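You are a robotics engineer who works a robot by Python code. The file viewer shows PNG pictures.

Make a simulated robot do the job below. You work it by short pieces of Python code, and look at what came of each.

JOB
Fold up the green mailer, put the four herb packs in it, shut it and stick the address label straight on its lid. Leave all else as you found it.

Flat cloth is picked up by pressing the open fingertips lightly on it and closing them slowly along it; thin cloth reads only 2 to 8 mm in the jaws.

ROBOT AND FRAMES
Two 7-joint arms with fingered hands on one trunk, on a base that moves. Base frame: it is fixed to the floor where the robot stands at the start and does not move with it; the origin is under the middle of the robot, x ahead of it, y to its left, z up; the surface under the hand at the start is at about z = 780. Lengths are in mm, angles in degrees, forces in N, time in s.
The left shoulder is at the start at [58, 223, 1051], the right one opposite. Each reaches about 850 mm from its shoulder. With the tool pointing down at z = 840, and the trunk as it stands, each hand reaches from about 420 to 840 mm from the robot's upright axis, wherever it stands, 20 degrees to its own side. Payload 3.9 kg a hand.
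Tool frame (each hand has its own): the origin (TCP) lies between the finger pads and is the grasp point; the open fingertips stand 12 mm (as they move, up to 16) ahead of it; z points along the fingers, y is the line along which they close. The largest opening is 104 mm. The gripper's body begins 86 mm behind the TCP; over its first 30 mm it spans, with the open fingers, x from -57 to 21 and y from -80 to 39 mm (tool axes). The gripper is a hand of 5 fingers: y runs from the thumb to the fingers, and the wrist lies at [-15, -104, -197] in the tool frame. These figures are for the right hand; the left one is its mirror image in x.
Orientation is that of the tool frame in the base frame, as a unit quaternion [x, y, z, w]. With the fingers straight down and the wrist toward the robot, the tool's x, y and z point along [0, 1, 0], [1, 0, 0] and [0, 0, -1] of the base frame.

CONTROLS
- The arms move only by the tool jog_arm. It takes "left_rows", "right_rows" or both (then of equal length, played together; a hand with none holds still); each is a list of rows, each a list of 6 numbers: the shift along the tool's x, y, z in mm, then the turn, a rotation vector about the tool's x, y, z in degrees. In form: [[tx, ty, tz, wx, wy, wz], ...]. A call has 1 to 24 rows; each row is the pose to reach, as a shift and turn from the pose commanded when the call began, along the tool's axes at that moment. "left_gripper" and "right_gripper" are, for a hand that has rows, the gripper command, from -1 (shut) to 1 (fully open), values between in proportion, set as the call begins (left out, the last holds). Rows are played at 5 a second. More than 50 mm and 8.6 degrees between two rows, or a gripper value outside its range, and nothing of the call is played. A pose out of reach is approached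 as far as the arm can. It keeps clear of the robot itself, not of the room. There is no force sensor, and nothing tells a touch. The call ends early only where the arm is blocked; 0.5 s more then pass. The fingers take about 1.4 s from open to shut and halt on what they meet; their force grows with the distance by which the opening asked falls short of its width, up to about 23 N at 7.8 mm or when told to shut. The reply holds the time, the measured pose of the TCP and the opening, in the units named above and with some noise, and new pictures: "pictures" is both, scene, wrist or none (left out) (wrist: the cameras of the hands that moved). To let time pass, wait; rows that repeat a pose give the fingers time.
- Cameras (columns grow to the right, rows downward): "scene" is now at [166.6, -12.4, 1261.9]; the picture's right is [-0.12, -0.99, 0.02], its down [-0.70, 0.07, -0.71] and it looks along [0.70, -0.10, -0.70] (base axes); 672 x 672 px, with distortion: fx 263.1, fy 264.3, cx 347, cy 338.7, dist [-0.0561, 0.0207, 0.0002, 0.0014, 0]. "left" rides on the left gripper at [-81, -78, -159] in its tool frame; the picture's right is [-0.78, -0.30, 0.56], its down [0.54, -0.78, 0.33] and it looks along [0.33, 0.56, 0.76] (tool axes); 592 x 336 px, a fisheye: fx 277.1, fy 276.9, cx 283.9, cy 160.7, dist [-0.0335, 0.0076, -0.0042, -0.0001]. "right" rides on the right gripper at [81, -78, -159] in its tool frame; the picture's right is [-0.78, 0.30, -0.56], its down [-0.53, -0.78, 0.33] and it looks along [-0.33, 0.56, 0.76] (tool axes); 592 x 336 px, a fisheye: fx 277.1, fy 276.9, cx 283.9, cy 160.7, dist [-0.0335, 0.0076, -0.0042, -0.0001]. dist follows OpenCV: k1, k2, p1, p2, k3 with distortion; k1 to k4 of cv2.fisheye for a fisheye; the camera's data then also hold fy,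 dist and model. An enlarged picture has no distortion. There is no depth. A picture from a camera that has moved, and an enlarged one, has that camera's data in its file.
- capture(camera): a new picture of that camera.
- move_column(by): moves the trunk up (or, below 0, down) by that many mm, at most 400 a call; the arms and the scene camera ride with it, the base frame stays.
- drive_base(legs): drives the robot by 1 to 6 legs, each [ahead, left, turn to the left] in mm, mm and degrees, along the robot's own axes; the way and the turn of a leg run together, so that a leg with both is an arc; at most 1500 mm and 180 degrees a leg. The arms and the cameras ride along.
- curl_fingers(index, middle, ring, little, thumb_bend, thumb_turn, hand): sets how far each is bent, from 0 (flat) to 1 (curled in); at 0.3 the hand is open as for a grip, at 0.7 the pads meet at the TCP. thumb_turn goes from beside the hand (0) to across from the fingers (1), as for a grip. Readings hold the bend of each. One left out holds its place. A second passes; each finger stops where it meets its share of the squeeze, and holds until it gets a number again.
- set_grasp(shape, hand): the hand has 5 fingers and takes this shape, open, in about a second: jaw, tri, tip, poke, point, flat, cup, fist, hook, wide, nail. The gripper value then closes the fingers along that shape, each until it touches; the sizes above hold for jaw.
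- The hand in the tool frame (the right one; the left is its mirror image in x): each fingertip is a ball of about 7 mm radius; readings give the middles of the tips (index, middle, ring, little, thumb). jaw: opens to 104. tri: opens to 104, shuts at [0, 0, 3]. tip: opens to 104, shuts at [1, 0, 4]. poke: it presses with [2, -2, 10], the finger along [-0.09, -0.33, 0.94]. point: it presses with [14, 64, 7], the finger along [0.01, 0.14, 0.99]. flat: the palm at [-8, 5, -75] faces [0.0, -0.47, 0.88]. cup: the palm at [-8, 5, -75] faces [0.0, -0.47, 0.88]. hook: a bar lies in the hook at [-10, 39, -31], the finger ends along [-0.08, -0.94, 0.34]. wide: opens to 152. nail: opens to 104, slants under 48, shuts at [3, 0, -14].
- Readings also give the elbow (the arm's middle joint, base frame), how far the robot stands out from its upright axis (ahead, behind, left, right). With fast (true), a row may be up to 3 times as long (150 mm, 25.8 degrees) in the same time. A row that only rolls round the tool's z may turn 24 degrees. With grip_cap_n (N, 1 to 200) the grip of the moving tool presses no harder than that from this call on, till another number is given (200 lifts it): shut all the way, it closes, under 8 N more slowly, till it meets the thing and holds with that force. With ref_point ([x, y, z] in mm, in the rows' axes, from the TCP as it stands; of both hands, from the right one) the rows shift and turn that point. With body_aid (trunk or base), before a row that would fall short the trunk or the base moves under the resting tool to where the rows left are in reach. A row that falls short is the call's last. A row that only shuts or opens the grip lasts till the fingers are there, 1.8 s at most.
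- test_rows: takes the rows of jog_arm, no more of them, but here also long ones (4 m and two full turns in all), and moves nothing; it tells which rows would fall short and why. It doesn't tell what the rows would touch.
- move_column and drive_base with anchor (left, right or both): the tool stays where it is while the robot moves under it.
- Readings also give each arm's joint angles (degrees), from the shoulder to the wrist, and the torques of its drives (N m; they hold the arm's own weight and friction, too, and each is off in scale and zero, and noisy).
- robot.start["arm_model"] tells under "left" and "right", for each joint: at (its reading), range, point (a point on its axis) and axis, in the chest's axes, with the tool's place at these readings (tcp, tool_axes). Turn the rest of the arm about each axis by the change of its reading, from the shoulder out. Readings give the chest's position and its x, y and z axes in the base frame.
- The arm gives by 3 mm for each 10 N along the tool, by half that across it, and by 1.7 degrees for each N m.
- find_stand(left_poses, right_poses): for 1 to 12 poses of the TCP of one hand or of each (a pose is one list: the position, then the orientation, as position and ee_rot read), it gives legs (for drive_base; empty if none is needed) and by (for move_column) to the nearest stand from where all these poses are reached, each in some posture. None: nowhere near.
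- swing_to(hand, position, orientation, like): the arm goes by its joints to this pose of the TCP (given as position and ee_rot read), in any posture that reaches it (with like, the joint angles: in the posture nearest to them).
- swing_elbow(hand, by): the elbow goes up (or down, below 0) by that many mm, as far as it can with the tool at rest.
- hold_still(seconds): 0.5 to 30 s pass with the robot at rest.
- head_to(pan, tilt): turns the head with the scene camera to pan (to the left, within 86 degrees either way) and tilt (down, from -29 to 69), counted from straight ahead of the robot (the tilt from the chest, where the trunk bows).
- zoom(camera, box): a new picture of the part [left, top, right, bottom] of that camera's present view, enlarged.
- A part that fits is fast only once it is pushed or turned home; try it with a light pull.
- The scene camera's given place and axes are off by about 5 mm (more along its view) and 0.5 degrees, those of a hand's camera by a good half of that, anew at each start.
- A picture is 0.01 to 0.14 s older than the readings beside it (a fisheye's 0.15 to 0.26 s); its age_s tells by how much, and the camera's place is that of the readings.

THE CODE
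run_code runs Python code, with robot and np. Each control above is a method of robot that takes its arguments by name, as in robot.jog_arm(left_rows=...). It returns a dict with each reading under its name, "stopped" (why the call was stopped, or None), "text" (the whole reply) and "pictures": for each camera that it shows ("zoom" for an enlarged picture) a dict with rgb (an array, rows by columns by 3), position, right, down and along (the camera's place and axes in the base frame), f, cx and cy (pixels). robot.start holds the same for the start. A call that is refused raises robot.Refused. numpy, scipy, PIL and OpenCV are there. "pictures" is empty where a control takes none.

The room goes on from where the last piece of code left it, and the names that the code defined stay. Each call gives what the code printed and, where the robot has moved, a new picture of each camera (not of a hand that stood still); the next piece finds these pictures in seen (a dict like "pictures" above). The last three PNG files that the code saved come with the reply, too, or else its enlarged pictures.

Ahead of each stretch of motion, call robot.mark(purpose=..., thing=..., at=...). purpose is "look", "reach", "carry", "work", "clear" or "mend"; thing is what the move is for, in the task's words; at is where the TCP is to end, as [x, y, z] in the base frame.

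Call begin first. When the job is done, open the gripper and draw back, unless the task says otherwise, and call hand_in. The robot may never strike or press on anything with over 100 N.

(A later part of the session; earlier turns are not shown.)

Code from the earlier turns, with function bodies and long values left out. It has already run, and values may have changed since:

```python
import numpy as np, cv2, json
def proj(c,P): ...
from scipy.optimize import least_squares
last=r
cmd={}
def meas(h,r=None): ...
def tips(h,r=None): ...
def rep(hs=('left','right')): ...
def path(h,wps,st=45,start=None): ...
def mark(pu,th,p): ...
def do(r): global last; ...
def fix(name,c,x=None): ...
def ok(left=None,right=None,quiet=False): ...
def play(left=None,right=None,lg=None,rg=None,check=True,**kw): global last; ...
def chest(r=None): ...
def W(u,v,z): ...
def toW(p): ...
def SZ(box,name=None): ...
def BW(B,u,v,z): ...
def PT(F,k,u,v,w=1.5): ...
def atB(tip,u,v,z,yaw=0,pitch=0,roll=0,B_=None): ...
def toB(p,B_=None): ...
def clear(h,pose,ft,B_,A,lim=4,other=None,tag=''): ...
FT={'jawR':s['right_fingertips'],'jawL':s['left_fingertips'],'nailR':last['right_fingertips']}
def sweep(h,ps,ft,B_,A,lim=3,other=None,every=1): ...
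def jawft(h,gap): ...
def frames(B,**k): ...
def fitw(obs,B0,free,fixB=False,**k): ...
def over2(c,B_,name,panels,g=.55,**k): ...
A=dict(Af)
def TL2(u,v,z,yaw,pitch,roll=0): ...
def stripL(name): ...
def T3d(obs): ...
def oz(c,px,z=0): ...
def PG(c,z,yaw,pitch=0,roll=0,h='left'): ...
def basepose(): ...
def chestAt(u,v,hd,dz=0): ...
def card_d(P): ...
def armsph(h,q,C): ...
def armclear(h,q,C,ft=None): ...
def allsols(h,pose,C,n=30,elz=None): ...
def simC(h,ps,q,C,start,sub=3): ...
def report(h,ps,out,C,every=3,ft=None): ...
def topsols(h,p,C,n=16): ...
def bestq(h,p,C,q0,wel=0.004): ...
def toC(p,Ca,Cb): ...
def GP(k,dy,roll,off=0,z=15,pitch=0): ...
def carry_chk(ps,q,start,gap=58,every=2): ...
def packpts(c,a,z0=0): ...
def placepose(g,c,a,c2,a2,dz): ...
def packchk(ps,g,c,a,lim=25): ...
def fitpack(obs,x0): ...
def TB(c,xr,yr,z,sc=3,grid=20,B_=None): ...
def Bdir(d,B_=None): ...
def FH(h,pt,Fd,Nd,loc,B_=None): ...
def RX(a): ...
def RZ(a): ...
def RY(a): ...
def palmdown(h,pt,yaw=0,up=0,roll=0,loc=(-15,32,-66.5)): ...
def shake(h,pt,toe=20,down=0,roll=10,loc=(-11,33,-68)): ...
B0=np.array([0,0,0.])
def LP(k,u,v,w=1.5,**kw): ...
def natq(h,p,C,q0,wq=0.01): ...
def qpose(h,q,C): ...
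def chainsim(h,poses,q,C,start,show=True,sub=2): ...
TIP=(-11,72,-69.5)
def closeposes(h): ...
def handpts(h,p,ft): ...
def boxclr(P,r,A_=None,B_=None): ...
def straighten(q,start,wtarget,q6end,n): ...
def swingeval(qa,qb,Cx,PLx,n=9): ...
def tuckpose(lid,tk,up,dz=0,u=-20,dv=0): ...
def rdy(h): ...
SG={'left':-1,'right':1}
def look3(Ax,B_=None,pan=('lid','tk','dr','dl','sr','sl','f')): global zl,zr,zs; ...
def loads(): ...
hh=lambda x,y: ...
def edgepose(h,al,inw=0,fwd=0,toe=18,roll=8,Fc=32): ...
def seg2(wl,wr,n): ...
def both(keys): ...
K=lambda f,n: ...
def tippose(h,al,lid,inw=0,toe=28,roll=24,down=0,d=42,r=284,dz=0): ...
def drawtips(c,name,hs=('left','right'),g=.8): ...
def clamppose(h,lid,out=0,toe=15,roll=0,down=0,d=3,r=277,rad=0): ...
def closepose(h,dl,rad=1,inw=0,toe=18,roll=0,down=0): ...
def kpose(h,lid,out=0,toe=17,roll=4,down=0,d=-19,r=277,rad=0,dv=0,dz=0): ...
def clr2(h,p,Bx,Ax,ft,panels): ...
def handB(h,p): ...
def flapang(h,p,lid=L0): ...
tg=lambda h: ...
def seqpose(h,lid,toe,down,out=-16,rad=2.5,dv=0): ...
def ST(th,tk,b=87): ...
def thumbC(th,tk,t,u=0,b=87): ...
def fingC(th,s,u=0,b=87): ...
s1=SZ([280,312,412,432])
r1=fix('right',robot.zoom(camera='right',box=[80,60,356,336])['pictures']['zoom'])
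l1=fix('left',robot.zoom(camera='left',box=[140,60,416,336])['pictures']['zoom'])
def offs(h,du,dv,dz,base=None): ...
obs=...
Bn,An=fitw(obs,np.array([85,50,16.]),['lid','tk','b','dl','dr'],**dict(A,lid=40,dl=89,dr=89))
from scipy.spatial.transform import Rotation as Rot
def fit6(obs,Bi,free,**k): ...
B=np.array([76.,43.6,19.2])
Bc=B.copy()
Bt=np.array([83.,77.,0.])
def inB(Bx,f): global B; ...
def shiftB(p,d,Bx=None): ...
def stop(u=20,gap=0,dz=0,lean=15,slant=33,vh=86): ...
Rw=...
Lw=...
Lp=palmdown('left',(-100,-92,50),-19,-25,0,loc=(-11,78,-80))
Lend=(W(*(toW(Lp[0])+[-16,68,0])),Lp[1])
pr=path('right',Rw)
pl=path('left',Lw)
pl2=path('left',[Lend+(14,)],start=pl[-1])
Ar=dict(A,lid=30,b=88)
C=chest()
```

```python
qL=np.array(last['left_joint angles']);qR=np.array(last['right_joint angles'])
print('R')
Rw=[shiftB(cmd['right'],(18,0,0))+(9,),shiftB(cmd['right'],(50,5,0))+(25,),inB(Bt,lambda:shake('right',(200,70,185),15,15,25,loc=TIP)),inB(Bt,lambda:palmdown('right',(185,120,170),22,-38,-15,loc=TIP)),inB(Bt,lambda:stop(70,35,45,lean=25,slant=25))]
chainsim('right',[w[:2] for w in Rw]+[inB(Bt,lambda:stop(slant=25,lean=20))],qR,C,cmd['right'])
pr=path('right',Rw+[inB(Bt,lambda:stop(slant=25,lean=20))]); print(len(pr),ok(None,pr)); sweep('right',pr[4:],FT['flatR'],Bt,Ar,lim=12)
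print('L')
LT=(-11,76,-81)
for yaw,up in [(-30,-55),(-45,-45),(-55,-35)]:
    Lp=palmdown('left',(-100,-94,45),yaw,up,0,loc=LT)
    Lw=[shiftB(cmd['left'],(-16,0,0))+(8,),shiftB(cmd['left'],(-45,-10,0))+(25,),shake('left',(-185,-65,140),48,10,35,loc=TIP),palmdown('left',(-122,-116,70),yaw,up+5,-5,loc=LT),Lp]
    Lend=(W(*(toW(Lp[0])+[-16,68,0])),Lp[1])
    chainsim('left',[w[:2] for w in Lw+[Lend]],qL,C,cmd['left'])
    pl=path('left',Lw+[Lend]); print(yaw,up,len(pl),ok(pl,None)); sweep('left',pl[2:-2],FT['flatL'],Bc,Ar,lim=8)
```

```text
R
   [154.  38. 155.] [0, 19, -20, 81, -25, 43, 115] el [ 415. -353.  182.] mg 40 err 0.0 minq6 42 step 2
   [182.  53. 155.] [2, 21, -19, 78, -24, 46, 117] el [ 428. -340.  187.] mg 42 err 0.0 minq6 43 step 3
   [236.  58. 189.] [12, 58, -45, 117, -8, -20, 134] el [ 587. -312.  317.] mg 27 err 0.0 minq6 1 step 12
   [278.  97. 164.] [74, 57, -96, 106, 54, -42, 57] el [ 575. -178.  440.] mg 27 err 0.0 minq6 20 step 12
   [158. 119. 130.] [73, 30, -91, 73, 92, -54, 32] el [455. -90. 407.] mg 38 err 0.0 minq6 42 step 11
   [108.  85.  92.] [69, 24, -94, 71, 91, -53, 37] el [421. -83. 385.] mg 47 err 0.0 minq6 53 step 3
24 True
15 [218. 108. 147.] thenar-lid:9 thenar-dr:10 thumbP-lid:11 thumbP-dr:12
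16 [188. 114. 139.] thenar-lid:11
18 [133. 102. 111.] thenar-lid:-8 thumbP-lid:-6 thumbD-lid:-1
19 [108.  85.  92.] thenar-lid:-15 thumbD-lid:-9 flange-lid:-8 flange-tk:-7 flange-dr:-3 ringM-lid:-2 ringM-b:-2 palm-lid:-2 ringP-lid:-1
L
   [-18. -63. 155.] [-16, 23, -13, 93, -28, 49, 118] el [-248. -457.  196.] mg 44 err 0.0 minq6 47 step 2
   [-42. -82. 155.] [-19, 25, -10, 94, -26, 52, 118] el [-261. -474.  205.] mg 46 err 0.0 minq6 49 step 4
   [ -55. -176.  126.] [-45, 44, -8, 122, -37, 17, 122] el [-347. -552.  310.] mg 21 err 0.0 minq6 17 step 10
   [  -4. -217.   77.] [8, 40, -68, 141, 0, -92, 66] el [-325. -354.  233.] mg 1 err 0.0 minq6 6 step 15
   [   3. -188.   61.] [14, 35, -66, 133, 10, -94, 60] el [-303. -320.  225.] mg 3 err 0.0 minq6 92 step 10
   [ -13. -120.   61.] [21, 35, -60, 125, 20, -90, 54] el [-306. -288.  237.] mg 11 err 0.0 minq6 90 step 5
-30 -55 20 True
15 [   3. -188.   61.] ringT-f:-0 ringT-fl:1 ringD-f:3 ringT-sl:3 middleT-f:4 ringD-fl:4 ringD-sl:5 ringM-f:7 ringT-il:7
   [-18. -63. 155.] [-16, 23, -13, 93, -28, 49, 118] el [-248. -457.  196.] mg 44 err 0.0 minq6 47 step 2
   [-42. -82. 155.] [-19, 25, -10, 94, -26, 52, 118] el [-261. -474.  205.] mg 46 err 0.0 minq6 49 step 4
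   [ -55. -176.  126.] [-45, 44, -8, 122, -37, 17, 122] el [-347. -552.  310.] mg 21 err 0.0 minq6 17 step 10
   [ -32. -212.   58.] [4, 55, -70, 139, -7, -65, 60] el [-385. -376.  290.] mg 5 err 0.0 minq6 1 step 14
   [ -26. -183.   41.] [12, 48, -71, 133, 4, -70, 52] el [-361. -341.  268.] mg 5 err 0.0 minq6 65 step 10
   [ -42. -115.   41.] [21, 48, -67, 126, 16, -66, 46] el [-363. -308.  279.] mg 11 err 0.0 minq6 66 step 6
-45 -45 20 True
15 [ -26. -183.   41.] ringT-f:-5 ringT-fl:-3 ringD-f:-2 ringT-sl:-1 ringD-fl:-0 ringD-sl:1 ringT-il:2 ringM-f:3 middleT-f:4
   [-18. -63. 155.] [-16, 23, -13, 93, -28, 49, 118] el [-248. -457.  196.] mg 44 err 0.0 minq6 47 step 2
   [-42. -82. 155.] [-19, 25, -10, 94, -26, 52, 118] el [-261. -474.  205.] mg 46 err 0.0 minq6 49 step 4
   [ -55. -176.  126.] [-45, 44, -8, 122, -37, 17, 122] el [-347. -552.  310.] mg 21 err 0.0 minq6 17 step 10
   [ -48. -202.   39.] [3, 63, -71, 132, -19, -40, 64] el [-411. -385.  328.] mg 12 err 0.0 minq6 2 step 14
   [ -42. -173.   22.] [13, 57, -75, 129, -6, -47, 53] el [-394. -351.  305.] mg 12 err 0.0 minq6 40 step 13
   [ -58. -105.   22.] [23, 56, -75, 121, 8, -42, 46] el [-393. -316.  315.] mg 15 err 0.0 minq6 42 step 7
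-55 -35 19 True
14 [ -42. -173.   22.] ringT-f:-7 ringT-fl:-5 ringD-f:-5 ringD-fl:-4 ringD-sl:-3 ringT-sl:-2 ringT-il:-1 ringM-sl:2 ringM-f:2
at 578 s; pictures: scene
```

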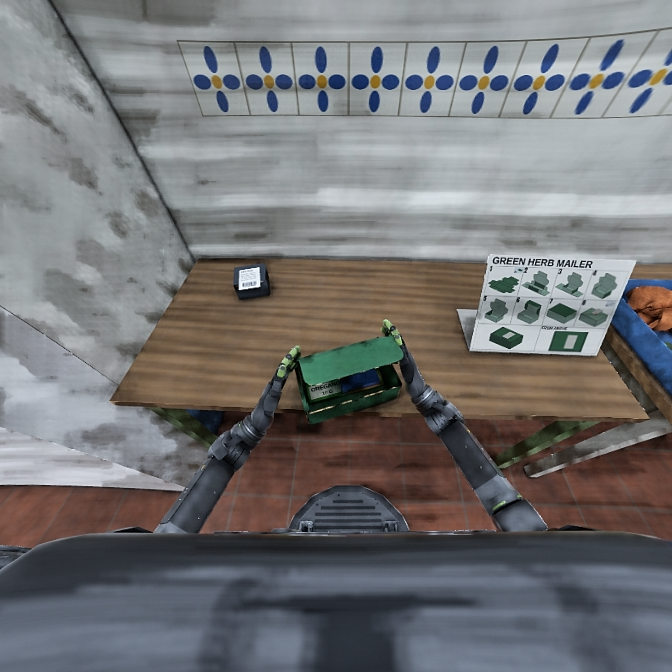

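```python
Rw=[shiftB(cmd['right'],(18,0,0))+(9,),shiftB(cmd['right'],(50,5,0))+(25,),inB(Bt,lambda:shake('right',(205,70,185),15,15,25,loc=TIP)),inB(Bt,lambda:palmdown('right',(195,130,170),22,-40,-15,loc=TIP)),inB(Bt,lambda:stop(85,35,40,lean=18,slant=28))]
fin=inB(Bt,lambda:stop(slant=28,lean=10))
chainsim('right',[w[:2] for w in Rw]+[fin],qR,C,cmd['right'])
pr=path('right',Rw); pr2=path('right',[fin],start=pr[-1]); print(len(pr),ok(None,pr+pr2)); sweep('right',pr[4:]+pr2,FT['flatR'],Bt,Ar,lim=12); print('vs now'); sweep('right',pr[2:],FT['flatR'],Bc,Ar,lim=12)
yaw,up=-38,-42
Lp=palmdown('left',(-92,-97,48),yaw,up,8,loc=LT)
Lw=[shiftB(cmd['left'],(-16,0,0))+(8,),shiftB(cmd['left'],(-45,-10,0))+(25,),shake('left',(-180,-62,135),46,10,38,loc=TIP),palmdown('left',(-122,-112,72),yaw-3,up+7,10,loc=LT),Lp]
Lend=(W(*(toW(Lp[0])+[-15,69,0])),Lp[1])
chainsim('left',[w[:2] for w in Lw+[Lend]],qL,C,cmd['left'])
pl=path('left',Lw); pl2=path('left',[Lend+(14,)],start=pl[-1]); print(len(pl),len(pl2),ok(pl+pl2,None)); sweep('left',pl[2:],FT['flatL'],Bc,Ar,lim=10)
print('end'); clear('left',Lend,FT['flatL'],Bt,Ar,lim=15)
```

```text
[154.  38. 155.] [0, 19, -20, 81, -25, 43, 115] el [ 415. -353.  182.] mg 40 err 0.0 minq6 42 step 2
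   [182.  53. 155.] [2, 21, -19, 78, -24, 46, 117] el [ 428. -340.  187.] mg 42 err 0.0 minq6 43 step 3
   [241.  58. 189.] [12, 59, -44, 117, -8, -19, 135] el [ 589. -314.  320.] mg 27 err 0.0 minq6 1 step 11
   [288. 107. 167.] [78, 56, -98, 103, 60, -42, 52] el [ 572. -172.  451.] mg 27 err 0.0 minq6 19 step 13
   [175. 120. 135.] [73, 29, -91, 64, 104, -60, 21] el [449. -87. 406.] mg 41 err 0.0 minq6 42 step 14
   [110.  88. 105.] [70, 20, -92, 58, 106, -61, 25] el [399. -76. 385.] mg 43 err 0.0 minq6 60 step 5
22 True
18 [142. 104. 120.] thenar-lid:1 thumbP-lid:3 thumbD-lid:5
19 [110.  88. 105.] thenar-lid:-13 thumbD-lid:-10 thumbP-lid:-8 ringM-b:-2 ringM-lid:-2 littleM-b:-1 littleM-lid:-1 ringP-lid:-0 middleM-lid:-0
vs now
0 [168.  45. 155.] thenar-dr:7 thumbD-dr:8 thumbP-dr:8
   [-18. -63. 155.] [-16, 23, -13, 93, -28, 49, 118] el [-248. -457.  196.] mg 44 err 0.0 minq6 47 step 2
   [-42. -82. 155.] [-19, 25, -10, 94, -26, 52, 118] el [-261. -474.  205.] mg 46 err 0.0 minq6 49 step 4
   [ -50. -170.  118.] [-44, 42, -10, 122, -40, 14, 120] el [-340. -553.  303.] mg 22 err 0.0 minq6 14 step 9
   [ -46. -202.   49.] [-3, 52, -67, 137, -20, -66, 51] el [-373. -402.  275.] mg 6 err 0.0 minq6 2 step 11
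   [ -15. -183.   38.] [3, 41, -66, 133, -9, -77, 47] el [-329. -374.  235.] mg 7 err 0.0 minq6 66 step 6
   [ -30. -114.   38.] [12, 41, -61, 126, 3, -73, 42] el [-331. -335.  242.] mg 11 err 0.0 minq6 73 step 6
21 6 True
17 [ -31. -193.   43.] ringT-f:6 ringT-fl:8 ringT-sl:9
18 [ -15. -183.   38.] ringT-f:-0 ringD-f:3 ringT-fl:6 ringD-fl:6 middleT-f:7 ringM-f:8 ringT-il:8 ringT-sl:9 ringD-sl:9
end
 ringT-f:-3 middleT-f:-3 ringD-f:1 middleD-f:2 littleT-f:6 ringM-f:7 littleT-fl:8 middleM-f:8 littleD-f:9
at 578 s; pictures: scene
```

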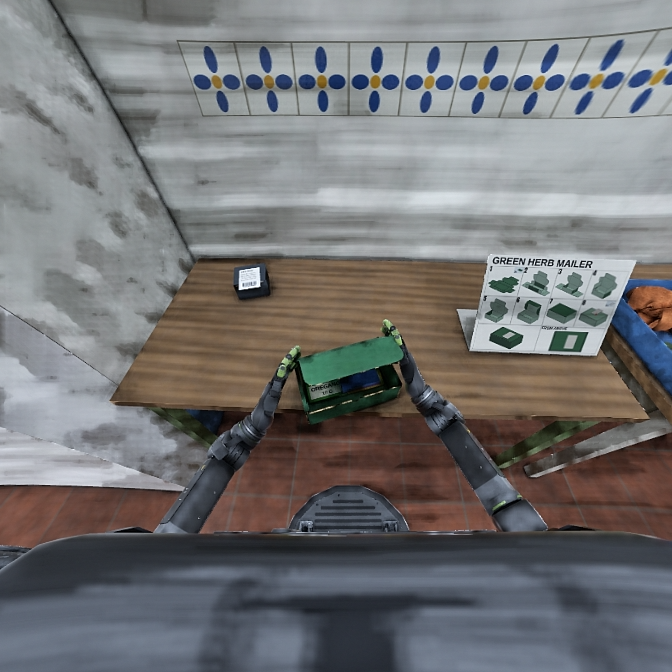

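```python
Lend=(W(*(toW(Lp[0])+[-13,61,0])),Lp[1]); pl2=path('left',[Lend+(13,)],start=pl[-1])
mark('mend','green mailer, turned and over the table edge',pl[-1][0])
play(pl,pr)
s0=SZ([280,312,412,432]); over2(s0,Bc,'a.png',('lid','tk','f'),**Ar)
rep()
```

```text
t 583.2 stopped None
left tcp [ -14.1 -180.7   37.5] ypr [-24.1  -4.3   6. ] err [ 1.   2.7 -0.6] gap 96.0 bend [0.0, 0.0, 0.0, 0.0, 0.32, 0.0]
   tips [[37.6, -97.1, 53.8], [21.1, -78.5, 50.6], [-2.0, -77.6, 58.1], [-29.5, -89.3, 73.1], [51.9, -144.0, 75.2]]
   q [6.5, 41.4, -69.2, 132.6, -8.7, -77.4, 49.3] elb [-332.6 -359.4  238. ] tq [5.41, 4.7, 2.64, 5.93, -0.39, 0.46, 0.02]
right tcp [174.8 122.  133. ] ypr [  9.3 -31.9  26.5] err [ 0.1  1.7 -1.7] gap 95.9 bend [0.0, 0.0, 0.01, 0.0, 0.7, 0.0]
   tips [[135.6, 211.6, 112.0], [150.9, 218.9, 92.6], [174.1, 214.6, 89.4], [205.9, 211.2, 99.7], [131.2, 188.6, 160.1]]
   q [77.7, 28.5, -100.0, 64.0, 111.5, -55.2, 19.4] elb [448.1 -75.7 429.2] tq [18.06, 1.09, 6.09, -0.57, 0.19, 0.54, -0.01]
at 583 s; pictures: scene, right, left, a.png
```

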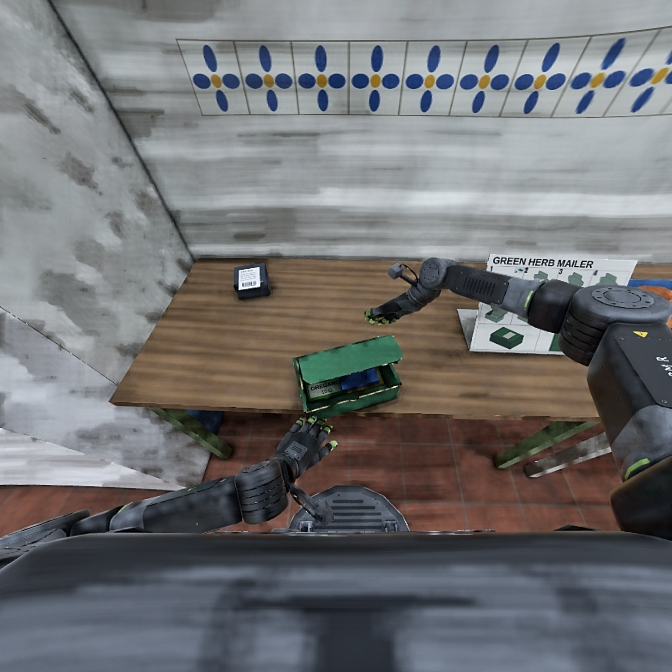

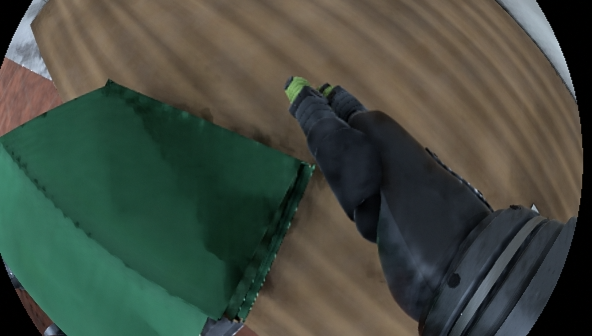

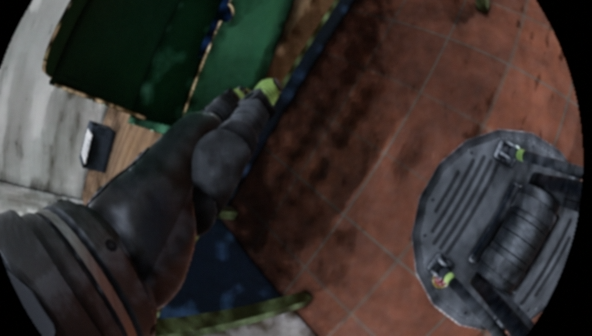

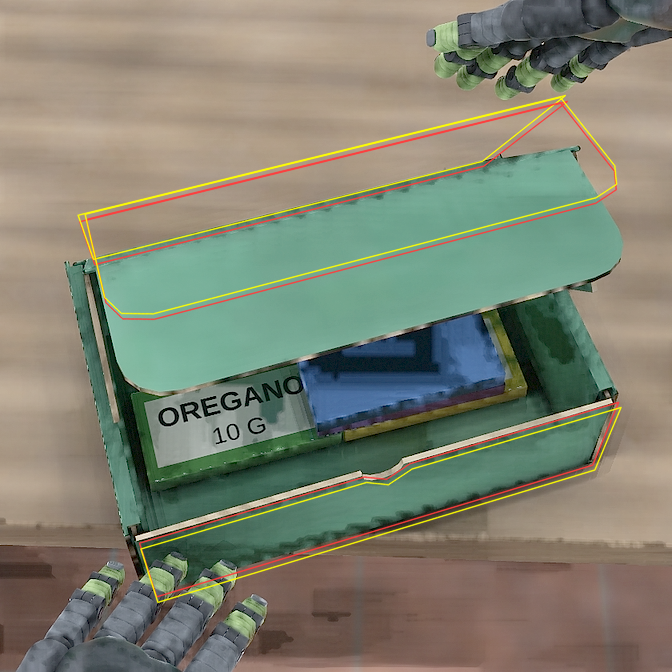

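```python
mark('mend','green mailer, turned and over the table edge',Lend[0])
play(pl2,None)
s1=SZ([280,300,412,432]); over2(s1,Bt,'a.png',('lid','tk','f'),**A)
r1=fix('right',robot.zoom(camera='right',box=[20,36,320,336])['pictures']['zoom']); over2(r1,Bt,'b.png',('lid','tk','b','sr'),**A)
rep()
```

```text
t 585.2 stopped None
left tcp [ -26.6 -119.9   36.8] ypr [-24.1  -4.3   6. ] err [ 1.5  2.4 -1.3] gap 96.0 bend [0.0, 0.0, 0.0, 0.0, 0.32, 0.0]
   tips [[25.1, -36.3, 53.1], [8.5, -17.7, 49.9], [-14.1, -16.6, 57.0], [-42.0, -28.5, 72.4], [39.4, -83.2, 74.5]]
   q [13.1, 41.6, -64.1, 127.0, 1.9, -73.4, 45.1] elb [-335.7 -329.3  245.1] tq [7.62, 5.03, 3.72, 5.96, -0.36, 0.48, 0.06]
right tcp [174.9 121.9 133. ] ypr [  9.3 -31.9  26.5] err [ 0.2  1.6 -1.7] gap 95.9 bend [0.0, 0.0, 0.01, 0.0, 0.7, 0.0]
   tips [[135.7, 211.5, 112.0], [151.0, 218.8, 92.6], [174.1, 214.5, 89.4], [206.0, 211.1, 99.7], [131.3, 188.5, 160.1]]
   q [77.7, 28.6, -100.0, 64.2, 111.5, -55.2, 19.5] elb [445.4 -75.7 424.2] tq [17.64, 0.03, 6.28, -0.67, 0.29, 0.46, -0.04]
at 585 s; pictures: scene, left, a.png, b.png
```

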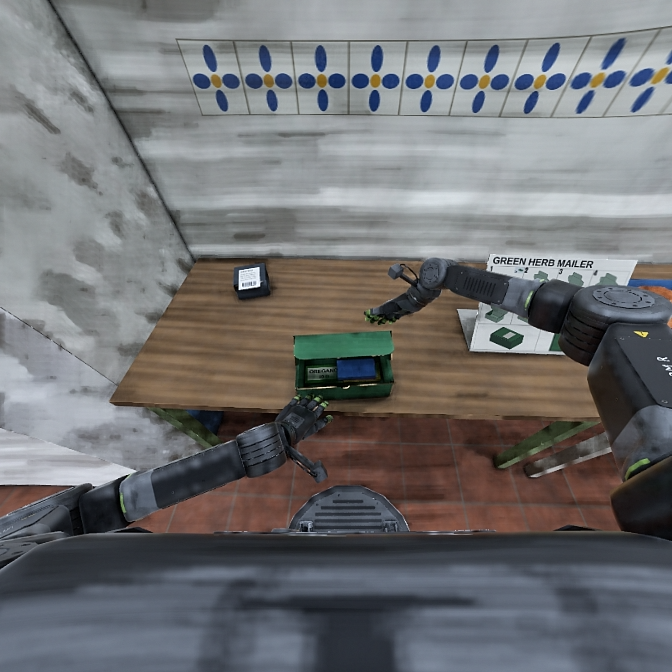

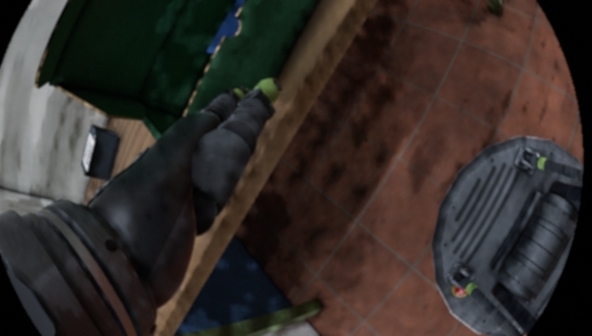

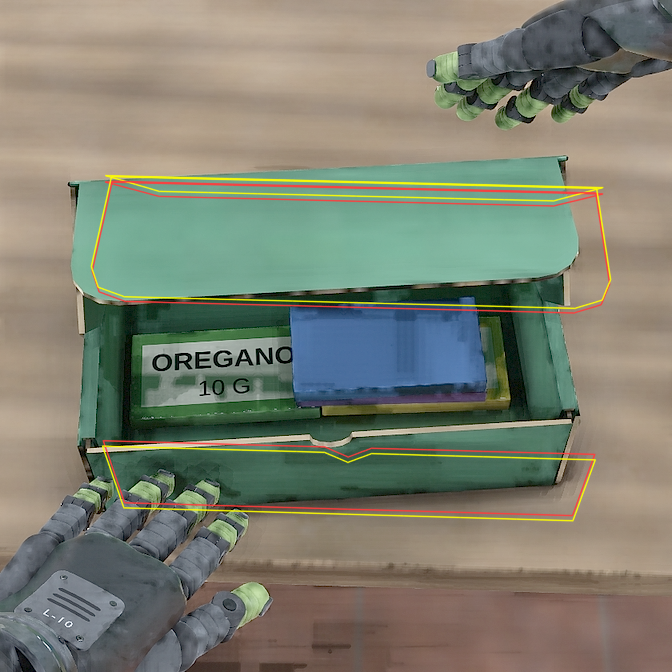

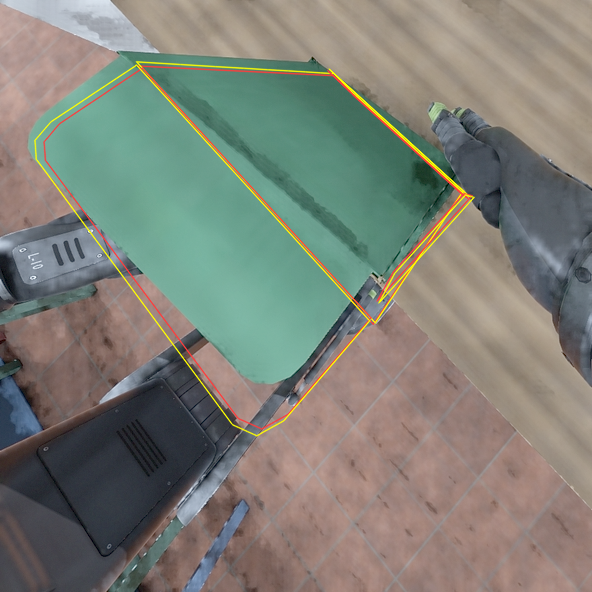

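```python
obs=[(s1,'f',126,-81.5,0,(558,484)),(s1,'f',-126,-162.5,1.5,(88,451)),(s1,'f',126,-162.5,1.5,(577,421)),(s1,'f',-12,-162.5,1.5,(311,436)),(s1,'f',12,-162.5,1.5,(353,434)),
(s1,'lid',-119,323,0,(68,184)),(s1,'lid',119,323,0,(569,156)),(s1,'tk',-96,397,0,(108,300)),(s1,'tk',96,397,0,(548,276)),
(r1,'lid',-119,323,0,(117,52)),(r1,'lid',119,323,0,(380,274)),(r1,'b',-126,162,0,(313,58)),(r1,'tk',-96,397,0,(31,160)),(r1,'tk',96,397,0,(236,373))]
Bn,An=fitw(obs,np.array([73,85,4.]),['lid','tk','b'],**A)
over2(s1,Bn,'a.png',('lid','tk','f','b'),**An); over2(r1,Bn,'b.png',('lid','tk','b','sr'),**An)
print('theta',180-An['b']-An['lid'])
```

```text
B [65.3 84.5  6.2] {'lid': 34.5, 'tk': 46.7, 'b': 91.6} res mm [ 3.   1.3  2.2  1.5  0.8  1.8  0.5  1.7  1.2  0.2  1.5  4.5  7.5 12. ]
theta 53.900000000000006
at 585 s; pictures: a.png, b.png
```

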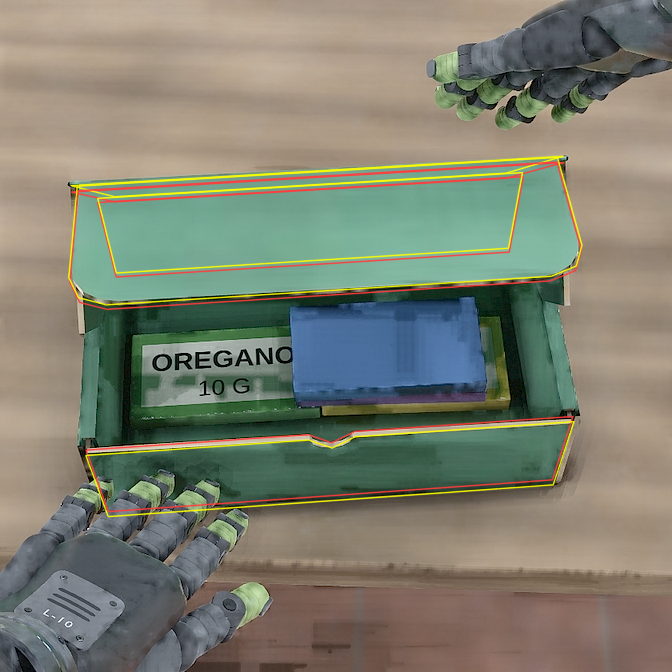

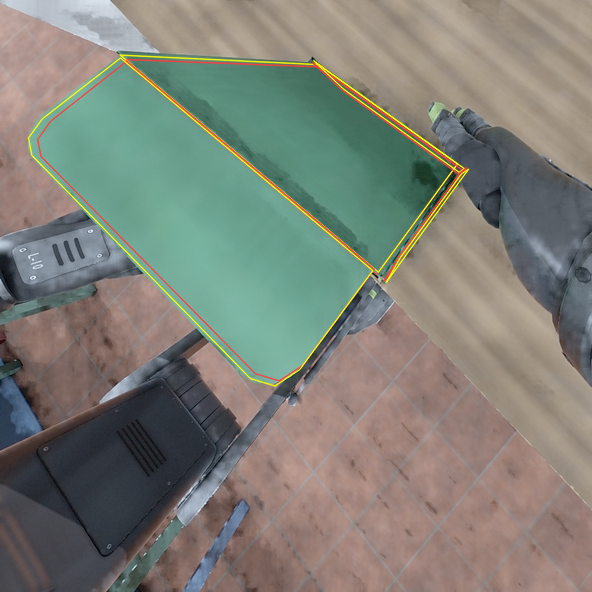

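```python
B=np.array([65.3,84.5,6.2]); A.update(lid=34.5,tk=46.7,b=91.5,dl=87,dr=87)
bb=91.5; vh=LP('b',0,162,0)[1]; print('hinge outer v',vh)
GAP=47; ftL=jawft('left',GAP); TH=ftL[4]
def vpose(th,tk,t,dv=0,dz=0,pitch=33,u=0,yaw=0):
    c=thumbC(th,tk,t,u,bb)+[0,dv,dz]; return atB(TH,*c,yaw=yaw,pitch=pitch)
seq=[(54,46.7,54,0),(48,58,52.5,0),(42,72,50.5,1),(37,86,48,2.5),(34,98,46,4),(32,106,45,4)]
pre=vpose(54,46.7,54,dz=52,dv=8,pitch=30)
Lw=[palmdown('left',(-92,-122,85),-30,-38,8,loc=LT),palmdown('left',(-75,-122,200),-24,-22,5,loc=LT),palmdown('left',(-50,-90,300),-14,-12,3,loc=LT),pre]
fin=stop(u=5,slant=28,lean=14,vh=vh+1.0)
Rw=[stop(u=30,gap=16,dz=12,slant=28,lean=15,vh=vh),fin+(12,)]
qL=np.array(last['left_joint angles']);qR=np.array(last['right_joint angles']);C=chest()
chainsim('left',Lw+[vpose(*s) for s in seq]+[vpose(21,107,44,4,pitch=38)],qL,C,cmd['left']); chainsim('right',[w[:2] for w in Rw],qR,C,cmd['right'])
pl=path('left',Lw); pr=path('right',Rw); print(len(pl),len(pr),ok(pl+path('left',[vpose(*s) for s in seq],start=pre),pr))
print('L');sweep('left',pl,FT['flatL'],B,A,lim=14,other=('right',fin,FT['flatR']))
print('R');sweep('right',pr,FT['flatR'],B,A,lim=8)
clear('left',pre,FT['jawL'],B,A,lim=30,other=('right',fin,FT['flatR']),tag='pre open')
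for s in seq: clear('left',vpose(*s),ftL,B+[0,s[3],0],dict(A,**ST(s[0],s[1],bb)),lim=12,other=('right',fin,FT['flatR']),tag=str(s))
```

```text
hinge outer v 80.89224164867956
   [ -58. -147.   67.] [9, 53, -64, 136, 0, -67, 46] el [-382. -354.  286.] mg 8 err 0.0 minq6 67 step 6
   [ -23. -142.  153.] [30, 51, -93, 144, -25, -79, 74] el [-374. -286.  301.] mg 0 err 21.9 minq6 67 step 26
   [  20. -102.  236.] [49, 26, -99, 144, -22, -115, 80] el [-262. -167.  291.] mg 0 err 31.1 minq6 79 step 28
   [ 69.  49. 301.] [66, 18, -84, 125, 1, -111, 86] el [-221. -100.  367.] mg 0 err 6.1 minq6 111 step 13
   [ 70.  40. 250.] [62, 18, -92, 123, -9, -108, 91] el [-223. -113.  342.] mg 4 err 0.0 minq6 108 step 5
   [ 72.  26. 224.] [59, 18, -96, 122, -13, -109, 94] el [-221. -120.  327.] mg 6 err 0.0 minq6 108 step 4
   [ 73.  20. 194.] [56, 18, -99, 119, -16, -107, 96] el [-220. -129.  314.] mg 6 err 0.0 minq6 107 step 3
   [ 72.  22. 171.] [55, 18, -100, 116, -18, -104, 98] el [-221. -134.  306.] mg 8 err 0.0 minq6 104 step 3
   [ 72.  29. 156.] [54, 18, -101, 114, -19, -102, 100] el [-221. -137.  303.] mg 11 err 0.0 minq6 102 step 3
   [ 71.  33. 148.] [54, 18, -101, 112, -19, -101, 101] el [-221. -138.  302.] mg 13 err 0.0 minq6 101 step 2
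   [ 72.  26. 120.] [51, 17, -106, 107, -27, -101, 105] el [-213. -148.  286.] mg 14 err 0.0 minq6 101 step 8
   [100. 108. 111.] [75, 16, -100, 53, 113, -59, 16] el [376. -63. 405.] mg 39 err 0.0 minq6 55 step 7
   [ 76.  91. 100.] [74, 14, -101, 55, 112, -57, 19] el [366. -62. 399.] mg 37 err 0.0 minq6 57 step 4
left left hand would fall short: row 4, 5, 6, 7, 8, 9, 10 (row 4: joint 4 at its end (1 is at the shoulder); short by 7.0 mm and 1.0 degrees; another posture of the arm reaches the last pose; with body_aid the robot looks for a place from which the rows are in reach)
12 5 False
L
R
1 [100. 108. 111.] thenar-lid:5 thumbD-lid:5 thumbP-lid:5
2 [ 92. 103. 107.] thenar-lid:-1 thumbD-lid:-1 thumbP-lid:-1
3 [ 84.  97. 104.] thenar-lid:-7 thumbP-lid:-7 thumbD-lid:-7 ringM-b:5 ringM-lid:5 littleM-b:6 littleM-lid:6 littleD-b:6 littleT-b:6
4 [ 76.  91. 100.] thenar-lid:-13 thumbP-lid:-11 thumbD-lid:-10 ringM-b:-1 ringM-lid:-1 littleM-b:-0 littleM-lid:0 middleM-lid:0 middleM-b:0
pre open indexT-OTHER:-13 indexD-OTHER:-7 middleT-OTHER:-5 middleD-OTHER:-0 indexM-OTHER:1 middleM-OTHER:6 ringT-OTHER:11 ringD-OTHER:15 ringM-OTHER:21
(54, 46.7, 54, 0) thumbT-tk:0 thumbD-tk:3 thumbP-tk:6
(48, 58, 52.5, 0) thumbT-tk:0 thumbD-tk:5
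(42, 72, 50.5, 1) thumbT-tk:-0 thumbD-tk:7 middleT-lid:8 indexT-lid:8 indexT-tk:8 middleT-tk:8 ringT-lid:11 ringT-tk:11
(37, 86, 48, 2.5) thumbT-tk:-0 indexT-lid:1 middleT-lid:1 ringT-lid:3 indexT-tk:5 ringT-tk:6 middleT-tk:6 indexD-lid:6 middleD-lid:7
(34, 98, 46, 4) thumbT-tk:-0 indexT-lid:0 middleT-lid:1 ringT-lid:2 indexD-lid:6 middleD-lid:6 ringD-lid:8 thumbD-tk:8 littleT-lid:9
(32, 106, 45, 4) thumbT-tk:-0 indexT-lid:0 middleT-lid:1 ringT-lid:3 indexD-lid:6 middleD-lid:7 ringD-lid:8 thumbD-tk:8 littleT-lid:9
at 585 s; pictures: scene
```

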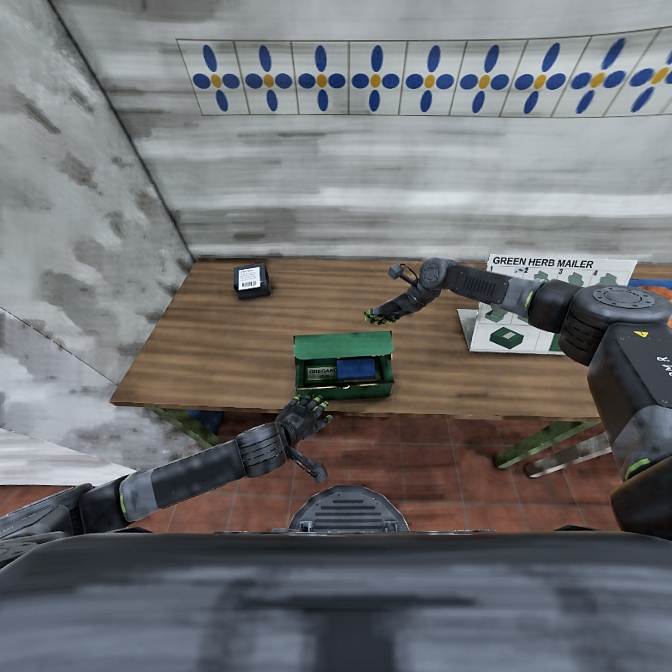

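```python
YW=-20;UP=-8
def vpose(th,tk,t,dv=0,dz=0,pitch=33,u=None,yaw=None):
    c=thumbC(th,tk,t,UP if u is None else u,bb)+[0,dv,dz]; return atB(TH,*c,yaw=YW if yaw is None else yaw,pitch=pitch)
GAP=50; ftL=jawft('left',GAP); TH=ftL[4]
pre=vpose(54,46.7,54,dz=55,dv=2,pitch=28,u=-45,yaw=-24)
Lw=[palmdown('left',(-120,-118,75),-42,-38,8,loc=LT),palmdown('left',(-175,-70,160),-42,-25,5,loc=LT),palmdown('left',(-140,-15,290),-34,-16,3,loc=LT),pre]
fin=stop(u=2,slant=28,lean=12,vh=vh+1.0)
Rw=[stop(u=30,gap=16,dz=12,slant=28,lean=14,vh=vh),fin+(12,)]
chainsim('left',Lw+[vpose(*s) for s in seq]+[vpose(21,107,44,4,pitch=38)],qL,C,cmd['left']); chainsim('right',[w[:2] for w in Rw],qR,C,cmd['right'])
pl=path('left',Lw); pr=path('right',Rw); print(len(pl),len(pr),ok(pl+path('left',[vpose(*s) for s in seq],start=pre),pr))
print('L');sweep('left',pl,FT['flatL'],B,A,lim=14,other=('right',fin,FT['flatR']))
clear('left',pre,FT['jawL'],B,A,lim=30,other=('right',fin,FT['flatR']),tag='pre open')
for s in seq: clear('left',vpose(*s),ftL,B+[0,s[3],0],dict(A,**ST(s[0],s[1],bb)),lim=12,other=('right',fin,FT['flatR']),tag=str(s))
```

```text
[-106. -135.   57.] [13, 66, -64, 132, 12, -46, 35] el [-422. -355.  348.] mg 12 err 0.0 minq6 46 step 10
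   [-158.  -90.  118.] [10, 82, -55, 131, 8, -21, 48] el [-451. -377.  433.] mg 12 err 0.0 minq6 21 step 8
   [-111.  -33.  233.] [22, 77, -48, 141, 18, -39, 52] el [-445. -352.  414.] mg 3 err 0.0 minq6 21 step 5
   [ 36.  39. 304.] [43, 32, -55, 135, 8, -81, 52] el [-298. -193.  290.] mg 2 err 0.0 minq6 39 step 13
   [ 71.  40. 251.] [35, 26, -63, 129, -14, -77, 58] el [-264. -215.  249.] mg 9 err 0.0 minq6 77 step 11
   [ 72.  26. 224.] [31, 27, -66, 128, -19, -75, 61] el [-268. -233.  239.] mg 15 err 0.0 minq6 75 step 5
   [ 73.  20. 195.] [28, 28, -68, 126, -24, -71, 64] el [-271. -248.  232.] mg 16 err 0.0 minq6 71 step 5
   [ 73.  22. 171.] [26, 28, -69, 122, -27, -68, 66] el [-272. -257.  229.] mg 18 err 0.0 minq6 68 step 4
   [ 72.  29. 157.] [26, 28, -69, 119, -28, -65, 68] el [-272. -259.  228.] mg 22 err 0.0 minq6 65 step 3
   [ 72.  33. 149.] [25, 28, -69, 118, -28, -64, 69] el [-272. -259.  227.] mg 25 err 0.0 minq6 64 step 2
   [ 72.  26. 121.] [21, 29, -70, 113, -42, -58, 77] el [-272. -283.  217.] mg 26 err 0.0 minq6 58 step 14
   [100. 109. 112.] [75, 15, -99, 52, 114, -60, 15] el [372. -62. 404.] mg 38 err 0.0 minq6 55 step 8
   [ 73.  91. 103.] [74, 12, -100, 52, 114, -59, 18] el [356. -61. 398.] mg 35 err 0.0 minq6 59 step 3
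14 5 True
L
0 [ -54. -127.   45.] ringT-f:7 ringD-f:11 middleT-f:12
1 [ -80. -131.   51.] ringT-f:12 ringT-fl:14
pre open indexT-OTHER:6 middleT-OTHER:8 indexD-OTHER:11 middleD-OTHER:13 indexM-OTHER:18 middleM-OTHER:19 ringT-OTHER:20 ringD-OTHER:24
(54, 46.7, 54, 0) thumbT-tk:-0 thumbD-tk:3 thumbP-tk:8
(48, 58, 52.5, 0) thumbT-tk:0 thumbD-tk:5
(42, 72, 50.5, 1) thumbT-tk:-0 thumbD-tk:7 indexT-tk:9 indexT-lid:9 middleT-lid:10 middleT-tk:10
(37, 86, 48, 2.5) thumbT-tk:-0 indexT-lid:1 indexT-tk:3 middleT-lid:4 indexD-lid:6 indexD-tk:7 thumbD-tk:8 middleT-tk:9 ringT-lid:10
(34, 98, 46, 4) indexT-lid:-0 thumbT-tk:-0 middleT-lid:3 indexD-lid:5 thumbD-tk:8 ringT-lid:8 middleD-lid:9 indexD-tk:11 indexT-tk:12
(32, 106, 45, 4) thumbT-tk:-0 indexT-lid:0 middleT-lid:3 indexD-lid:5 thumbD-tk:8 ringT-lid:8 middleD-lid:9
at 585 s; pictures: scene
```

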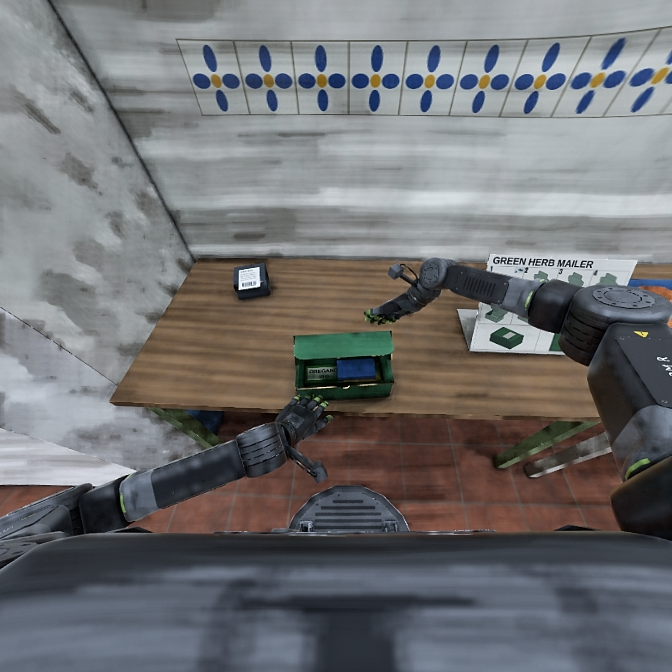

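```python
fin=stop(u=2,slant=28,lean=12,vh=vh+2.0); Rw[-1]=fin+(12,); pr=path('right',Rw)
mark('reach','tuck of the green mailer',pre[0])
play(pl,pr)
do(robot.set_grasp(shape='jaw',hand='left'))
rep()
s1=SZ([280,280,420,420]); over2(s1,B,'a.png',('lid','tk','f'),**A)
r1=fix('right',robot.zoom(camera='right',box=[60,16,380,336])['pictures']['zoom']); over2(r1,B,'b.png',('lid','tk','b','sr'),**A)
l1=fix('left',robot.zoom(camera='left',box=[150,16,470,336])['pictures']['zoom']); over2(l1,B,'c.png',('lid','tk','f','sl'),**A)
```

```text
t 590.2 stopped None
left tcp [ 37.4  39.3 302.1] ypr [-17.9  28.2   0. ] err [ 1.5  0.  -1.7] gap 97.3 bend [0.3, 0.28, 0.28, 0.25, 0.15, 0.91]
   tips [[60.3, 88.9, 328.3], [45.4, 97.4, 328.6], [27.8, 100.7, 331.2], [9.1, 93.6, 349.3], [29.7, -6.2, 273.7]]
   q [41.3, 31.8, -54.1, 134.9, 7.5, -81.2, 51.0] elb [-291.8 -195.5  285.1] tq [14.71, 2.03, 5.3, 3.62, -0.47, 0.69, -0.02]
right tcp [ 72.6  92.8 102.9] ypr [ 12.5 -38.4  27.1] err [-0.6  0.5  0.2] gap 95.9 bend [0.0, 0.0, 0.0, 0.0, 0.7, 0.0]
   tips [[24.6, 175.3, 72.9], [39.3, 182.1, 52.9], [62.7, 181.1, 50.1], [94.7, 181.0, 60.9], [21.9, 156.8, 123.0]]
   q [73.7, 12.3, -100.0, 52.2, 112.9, -59.1, 19.0] elb [359.  -62.4 399.2] tq [17.96, -0.8, 5.22, -0.42, 0.32, 0.32, -0.03]
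at 592 s; pictures: scene, right, left, a.png, b.png, c.png
```

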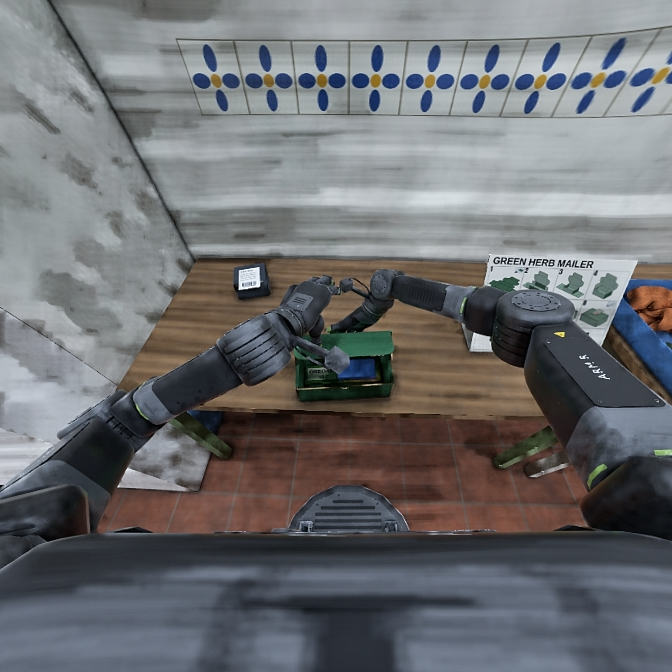

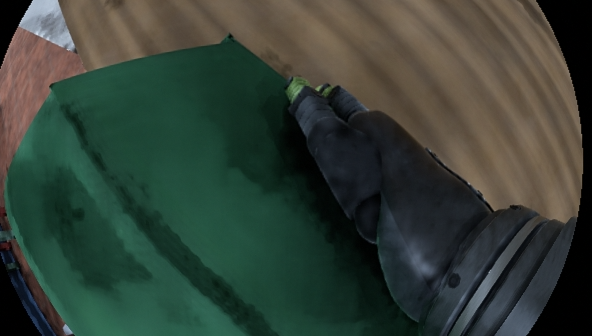

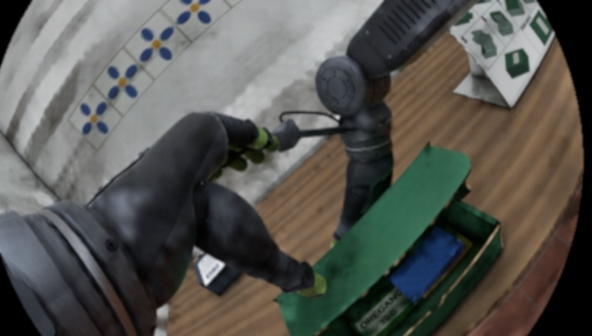

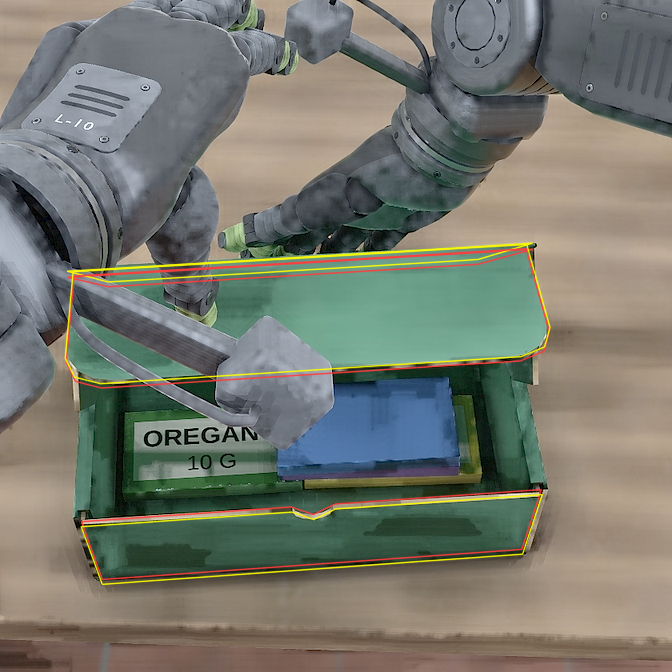

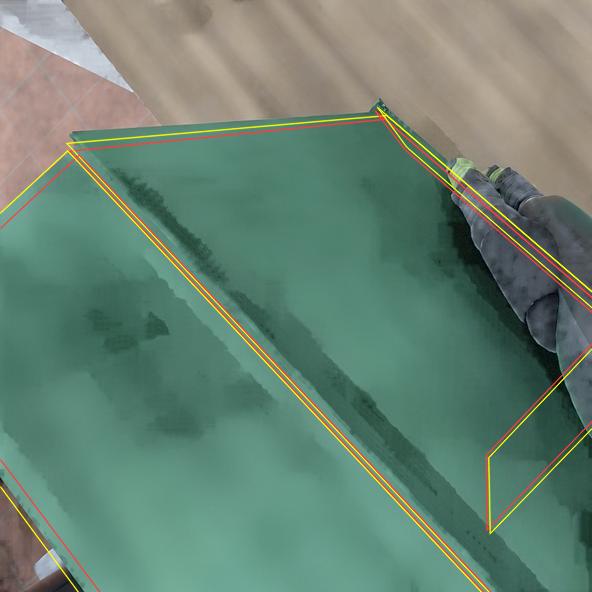

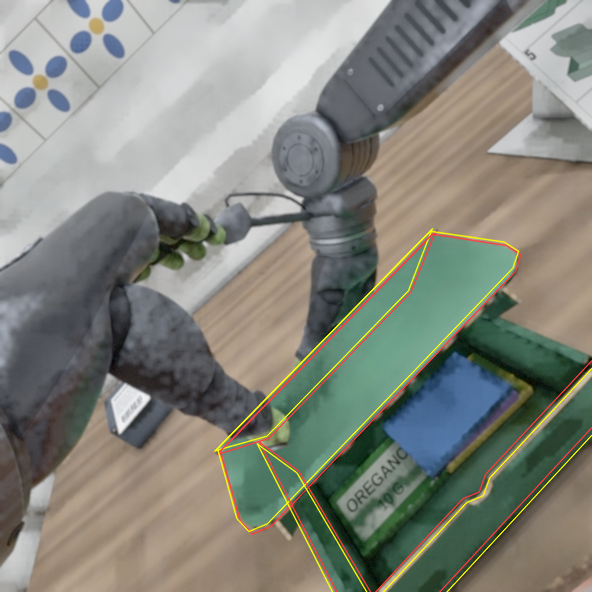

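```python
wp=[vpose(54,46.7,54,dz=26,pitch=31,u=-28,yaw=-22)+(12,),vpose(*seq[0])+(14,)]+[vpose(*s)+(15,) for s in seq[1:5]]
pl=path('left',wp); print(len(pl))
sweep('left',pl[:4],np.array([jawft('left',g) for g in (95,80,65,50)]),B,A,lim=2,other=('right',fin,FT['flatR']))
mark('work','tuck of the green mailer',pl[-1][0])
play(pl,None,lg=GAP/52-1,grip_cap_n=20)
rep()
def lookV(Ax,Bx=None):
    global s1,r1,l1
    Bx=B if Bx is None else Bx
    s1=SZ([285,305,405,425]); over2(s1,Bx,'a.png',('lid','tk','f'),**Ax)
    r1=fix('right',robot.zoom(camera='right',box=[0,16,320,336])['pictures']['zoom']); over2(r1,Bx,'b.png',('lid','tk','b','sr'),**Ax)
    l1=fix('left',robot.zoom(camera='left',box=[190,16,510,336])['pictures']['zoom']); over2(l1,Bx,'c.png',('lid','tk','f','sr'),**Ax)
lookV(dict(A,**ST(34,98,bb)),B+[0,4,0])
```

```text
15
t 595.9 stopped None
left tcp [ 72.5  30.3 156.4] ypr [-13.6  32.9   0.1] err [ 0.5  1.8 -0.8] gap 51.4 bend [0.51, 0.5, 0.51, 0.51, 0.5, 1.0]
   tips [[85.0, 57.6, 170.2], [69.2, 61.7, 170.4], [52.5, 62.7, 173.7], [36.8, 61.1, 186.4], [66.3, 4.8, 135.6]]
   q [24.3, 27.6, -67.3, 119.0, -28.0, -64.7, 66.4] elb [-266.4 -263.2  224.9] tq [12.18, 2.08, 4.79, 4.15, -0.55, 0.33, -0.12]
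right tcp [ 72.6  93.1 102.8] ypr [ 12.5 -38.3  27.1] err [-0.7  0.8  0.1] gap 95.9 bend [0.0, 0.0, 0.0, 0.0, 0.7, 0.0]
   tips [[24.5, 175.6, 72.9], [39.3, 182.5, 53.0], [62.7, 183.5, 49.6], [94.7, 181.4, 61.0], [21.9, 157.1, 123.0]]
   q [73.7, 12.1, -99.9, 51.8, 113.0, -59.2, 18.8] elb [356.5 -64.2 401.9] tq [17.2, -1.05, 5.4, -0.27, 0.52, -0.08, -0.06]
at 596 s; pictures: scene, left, a.png, b.png, c.png
```

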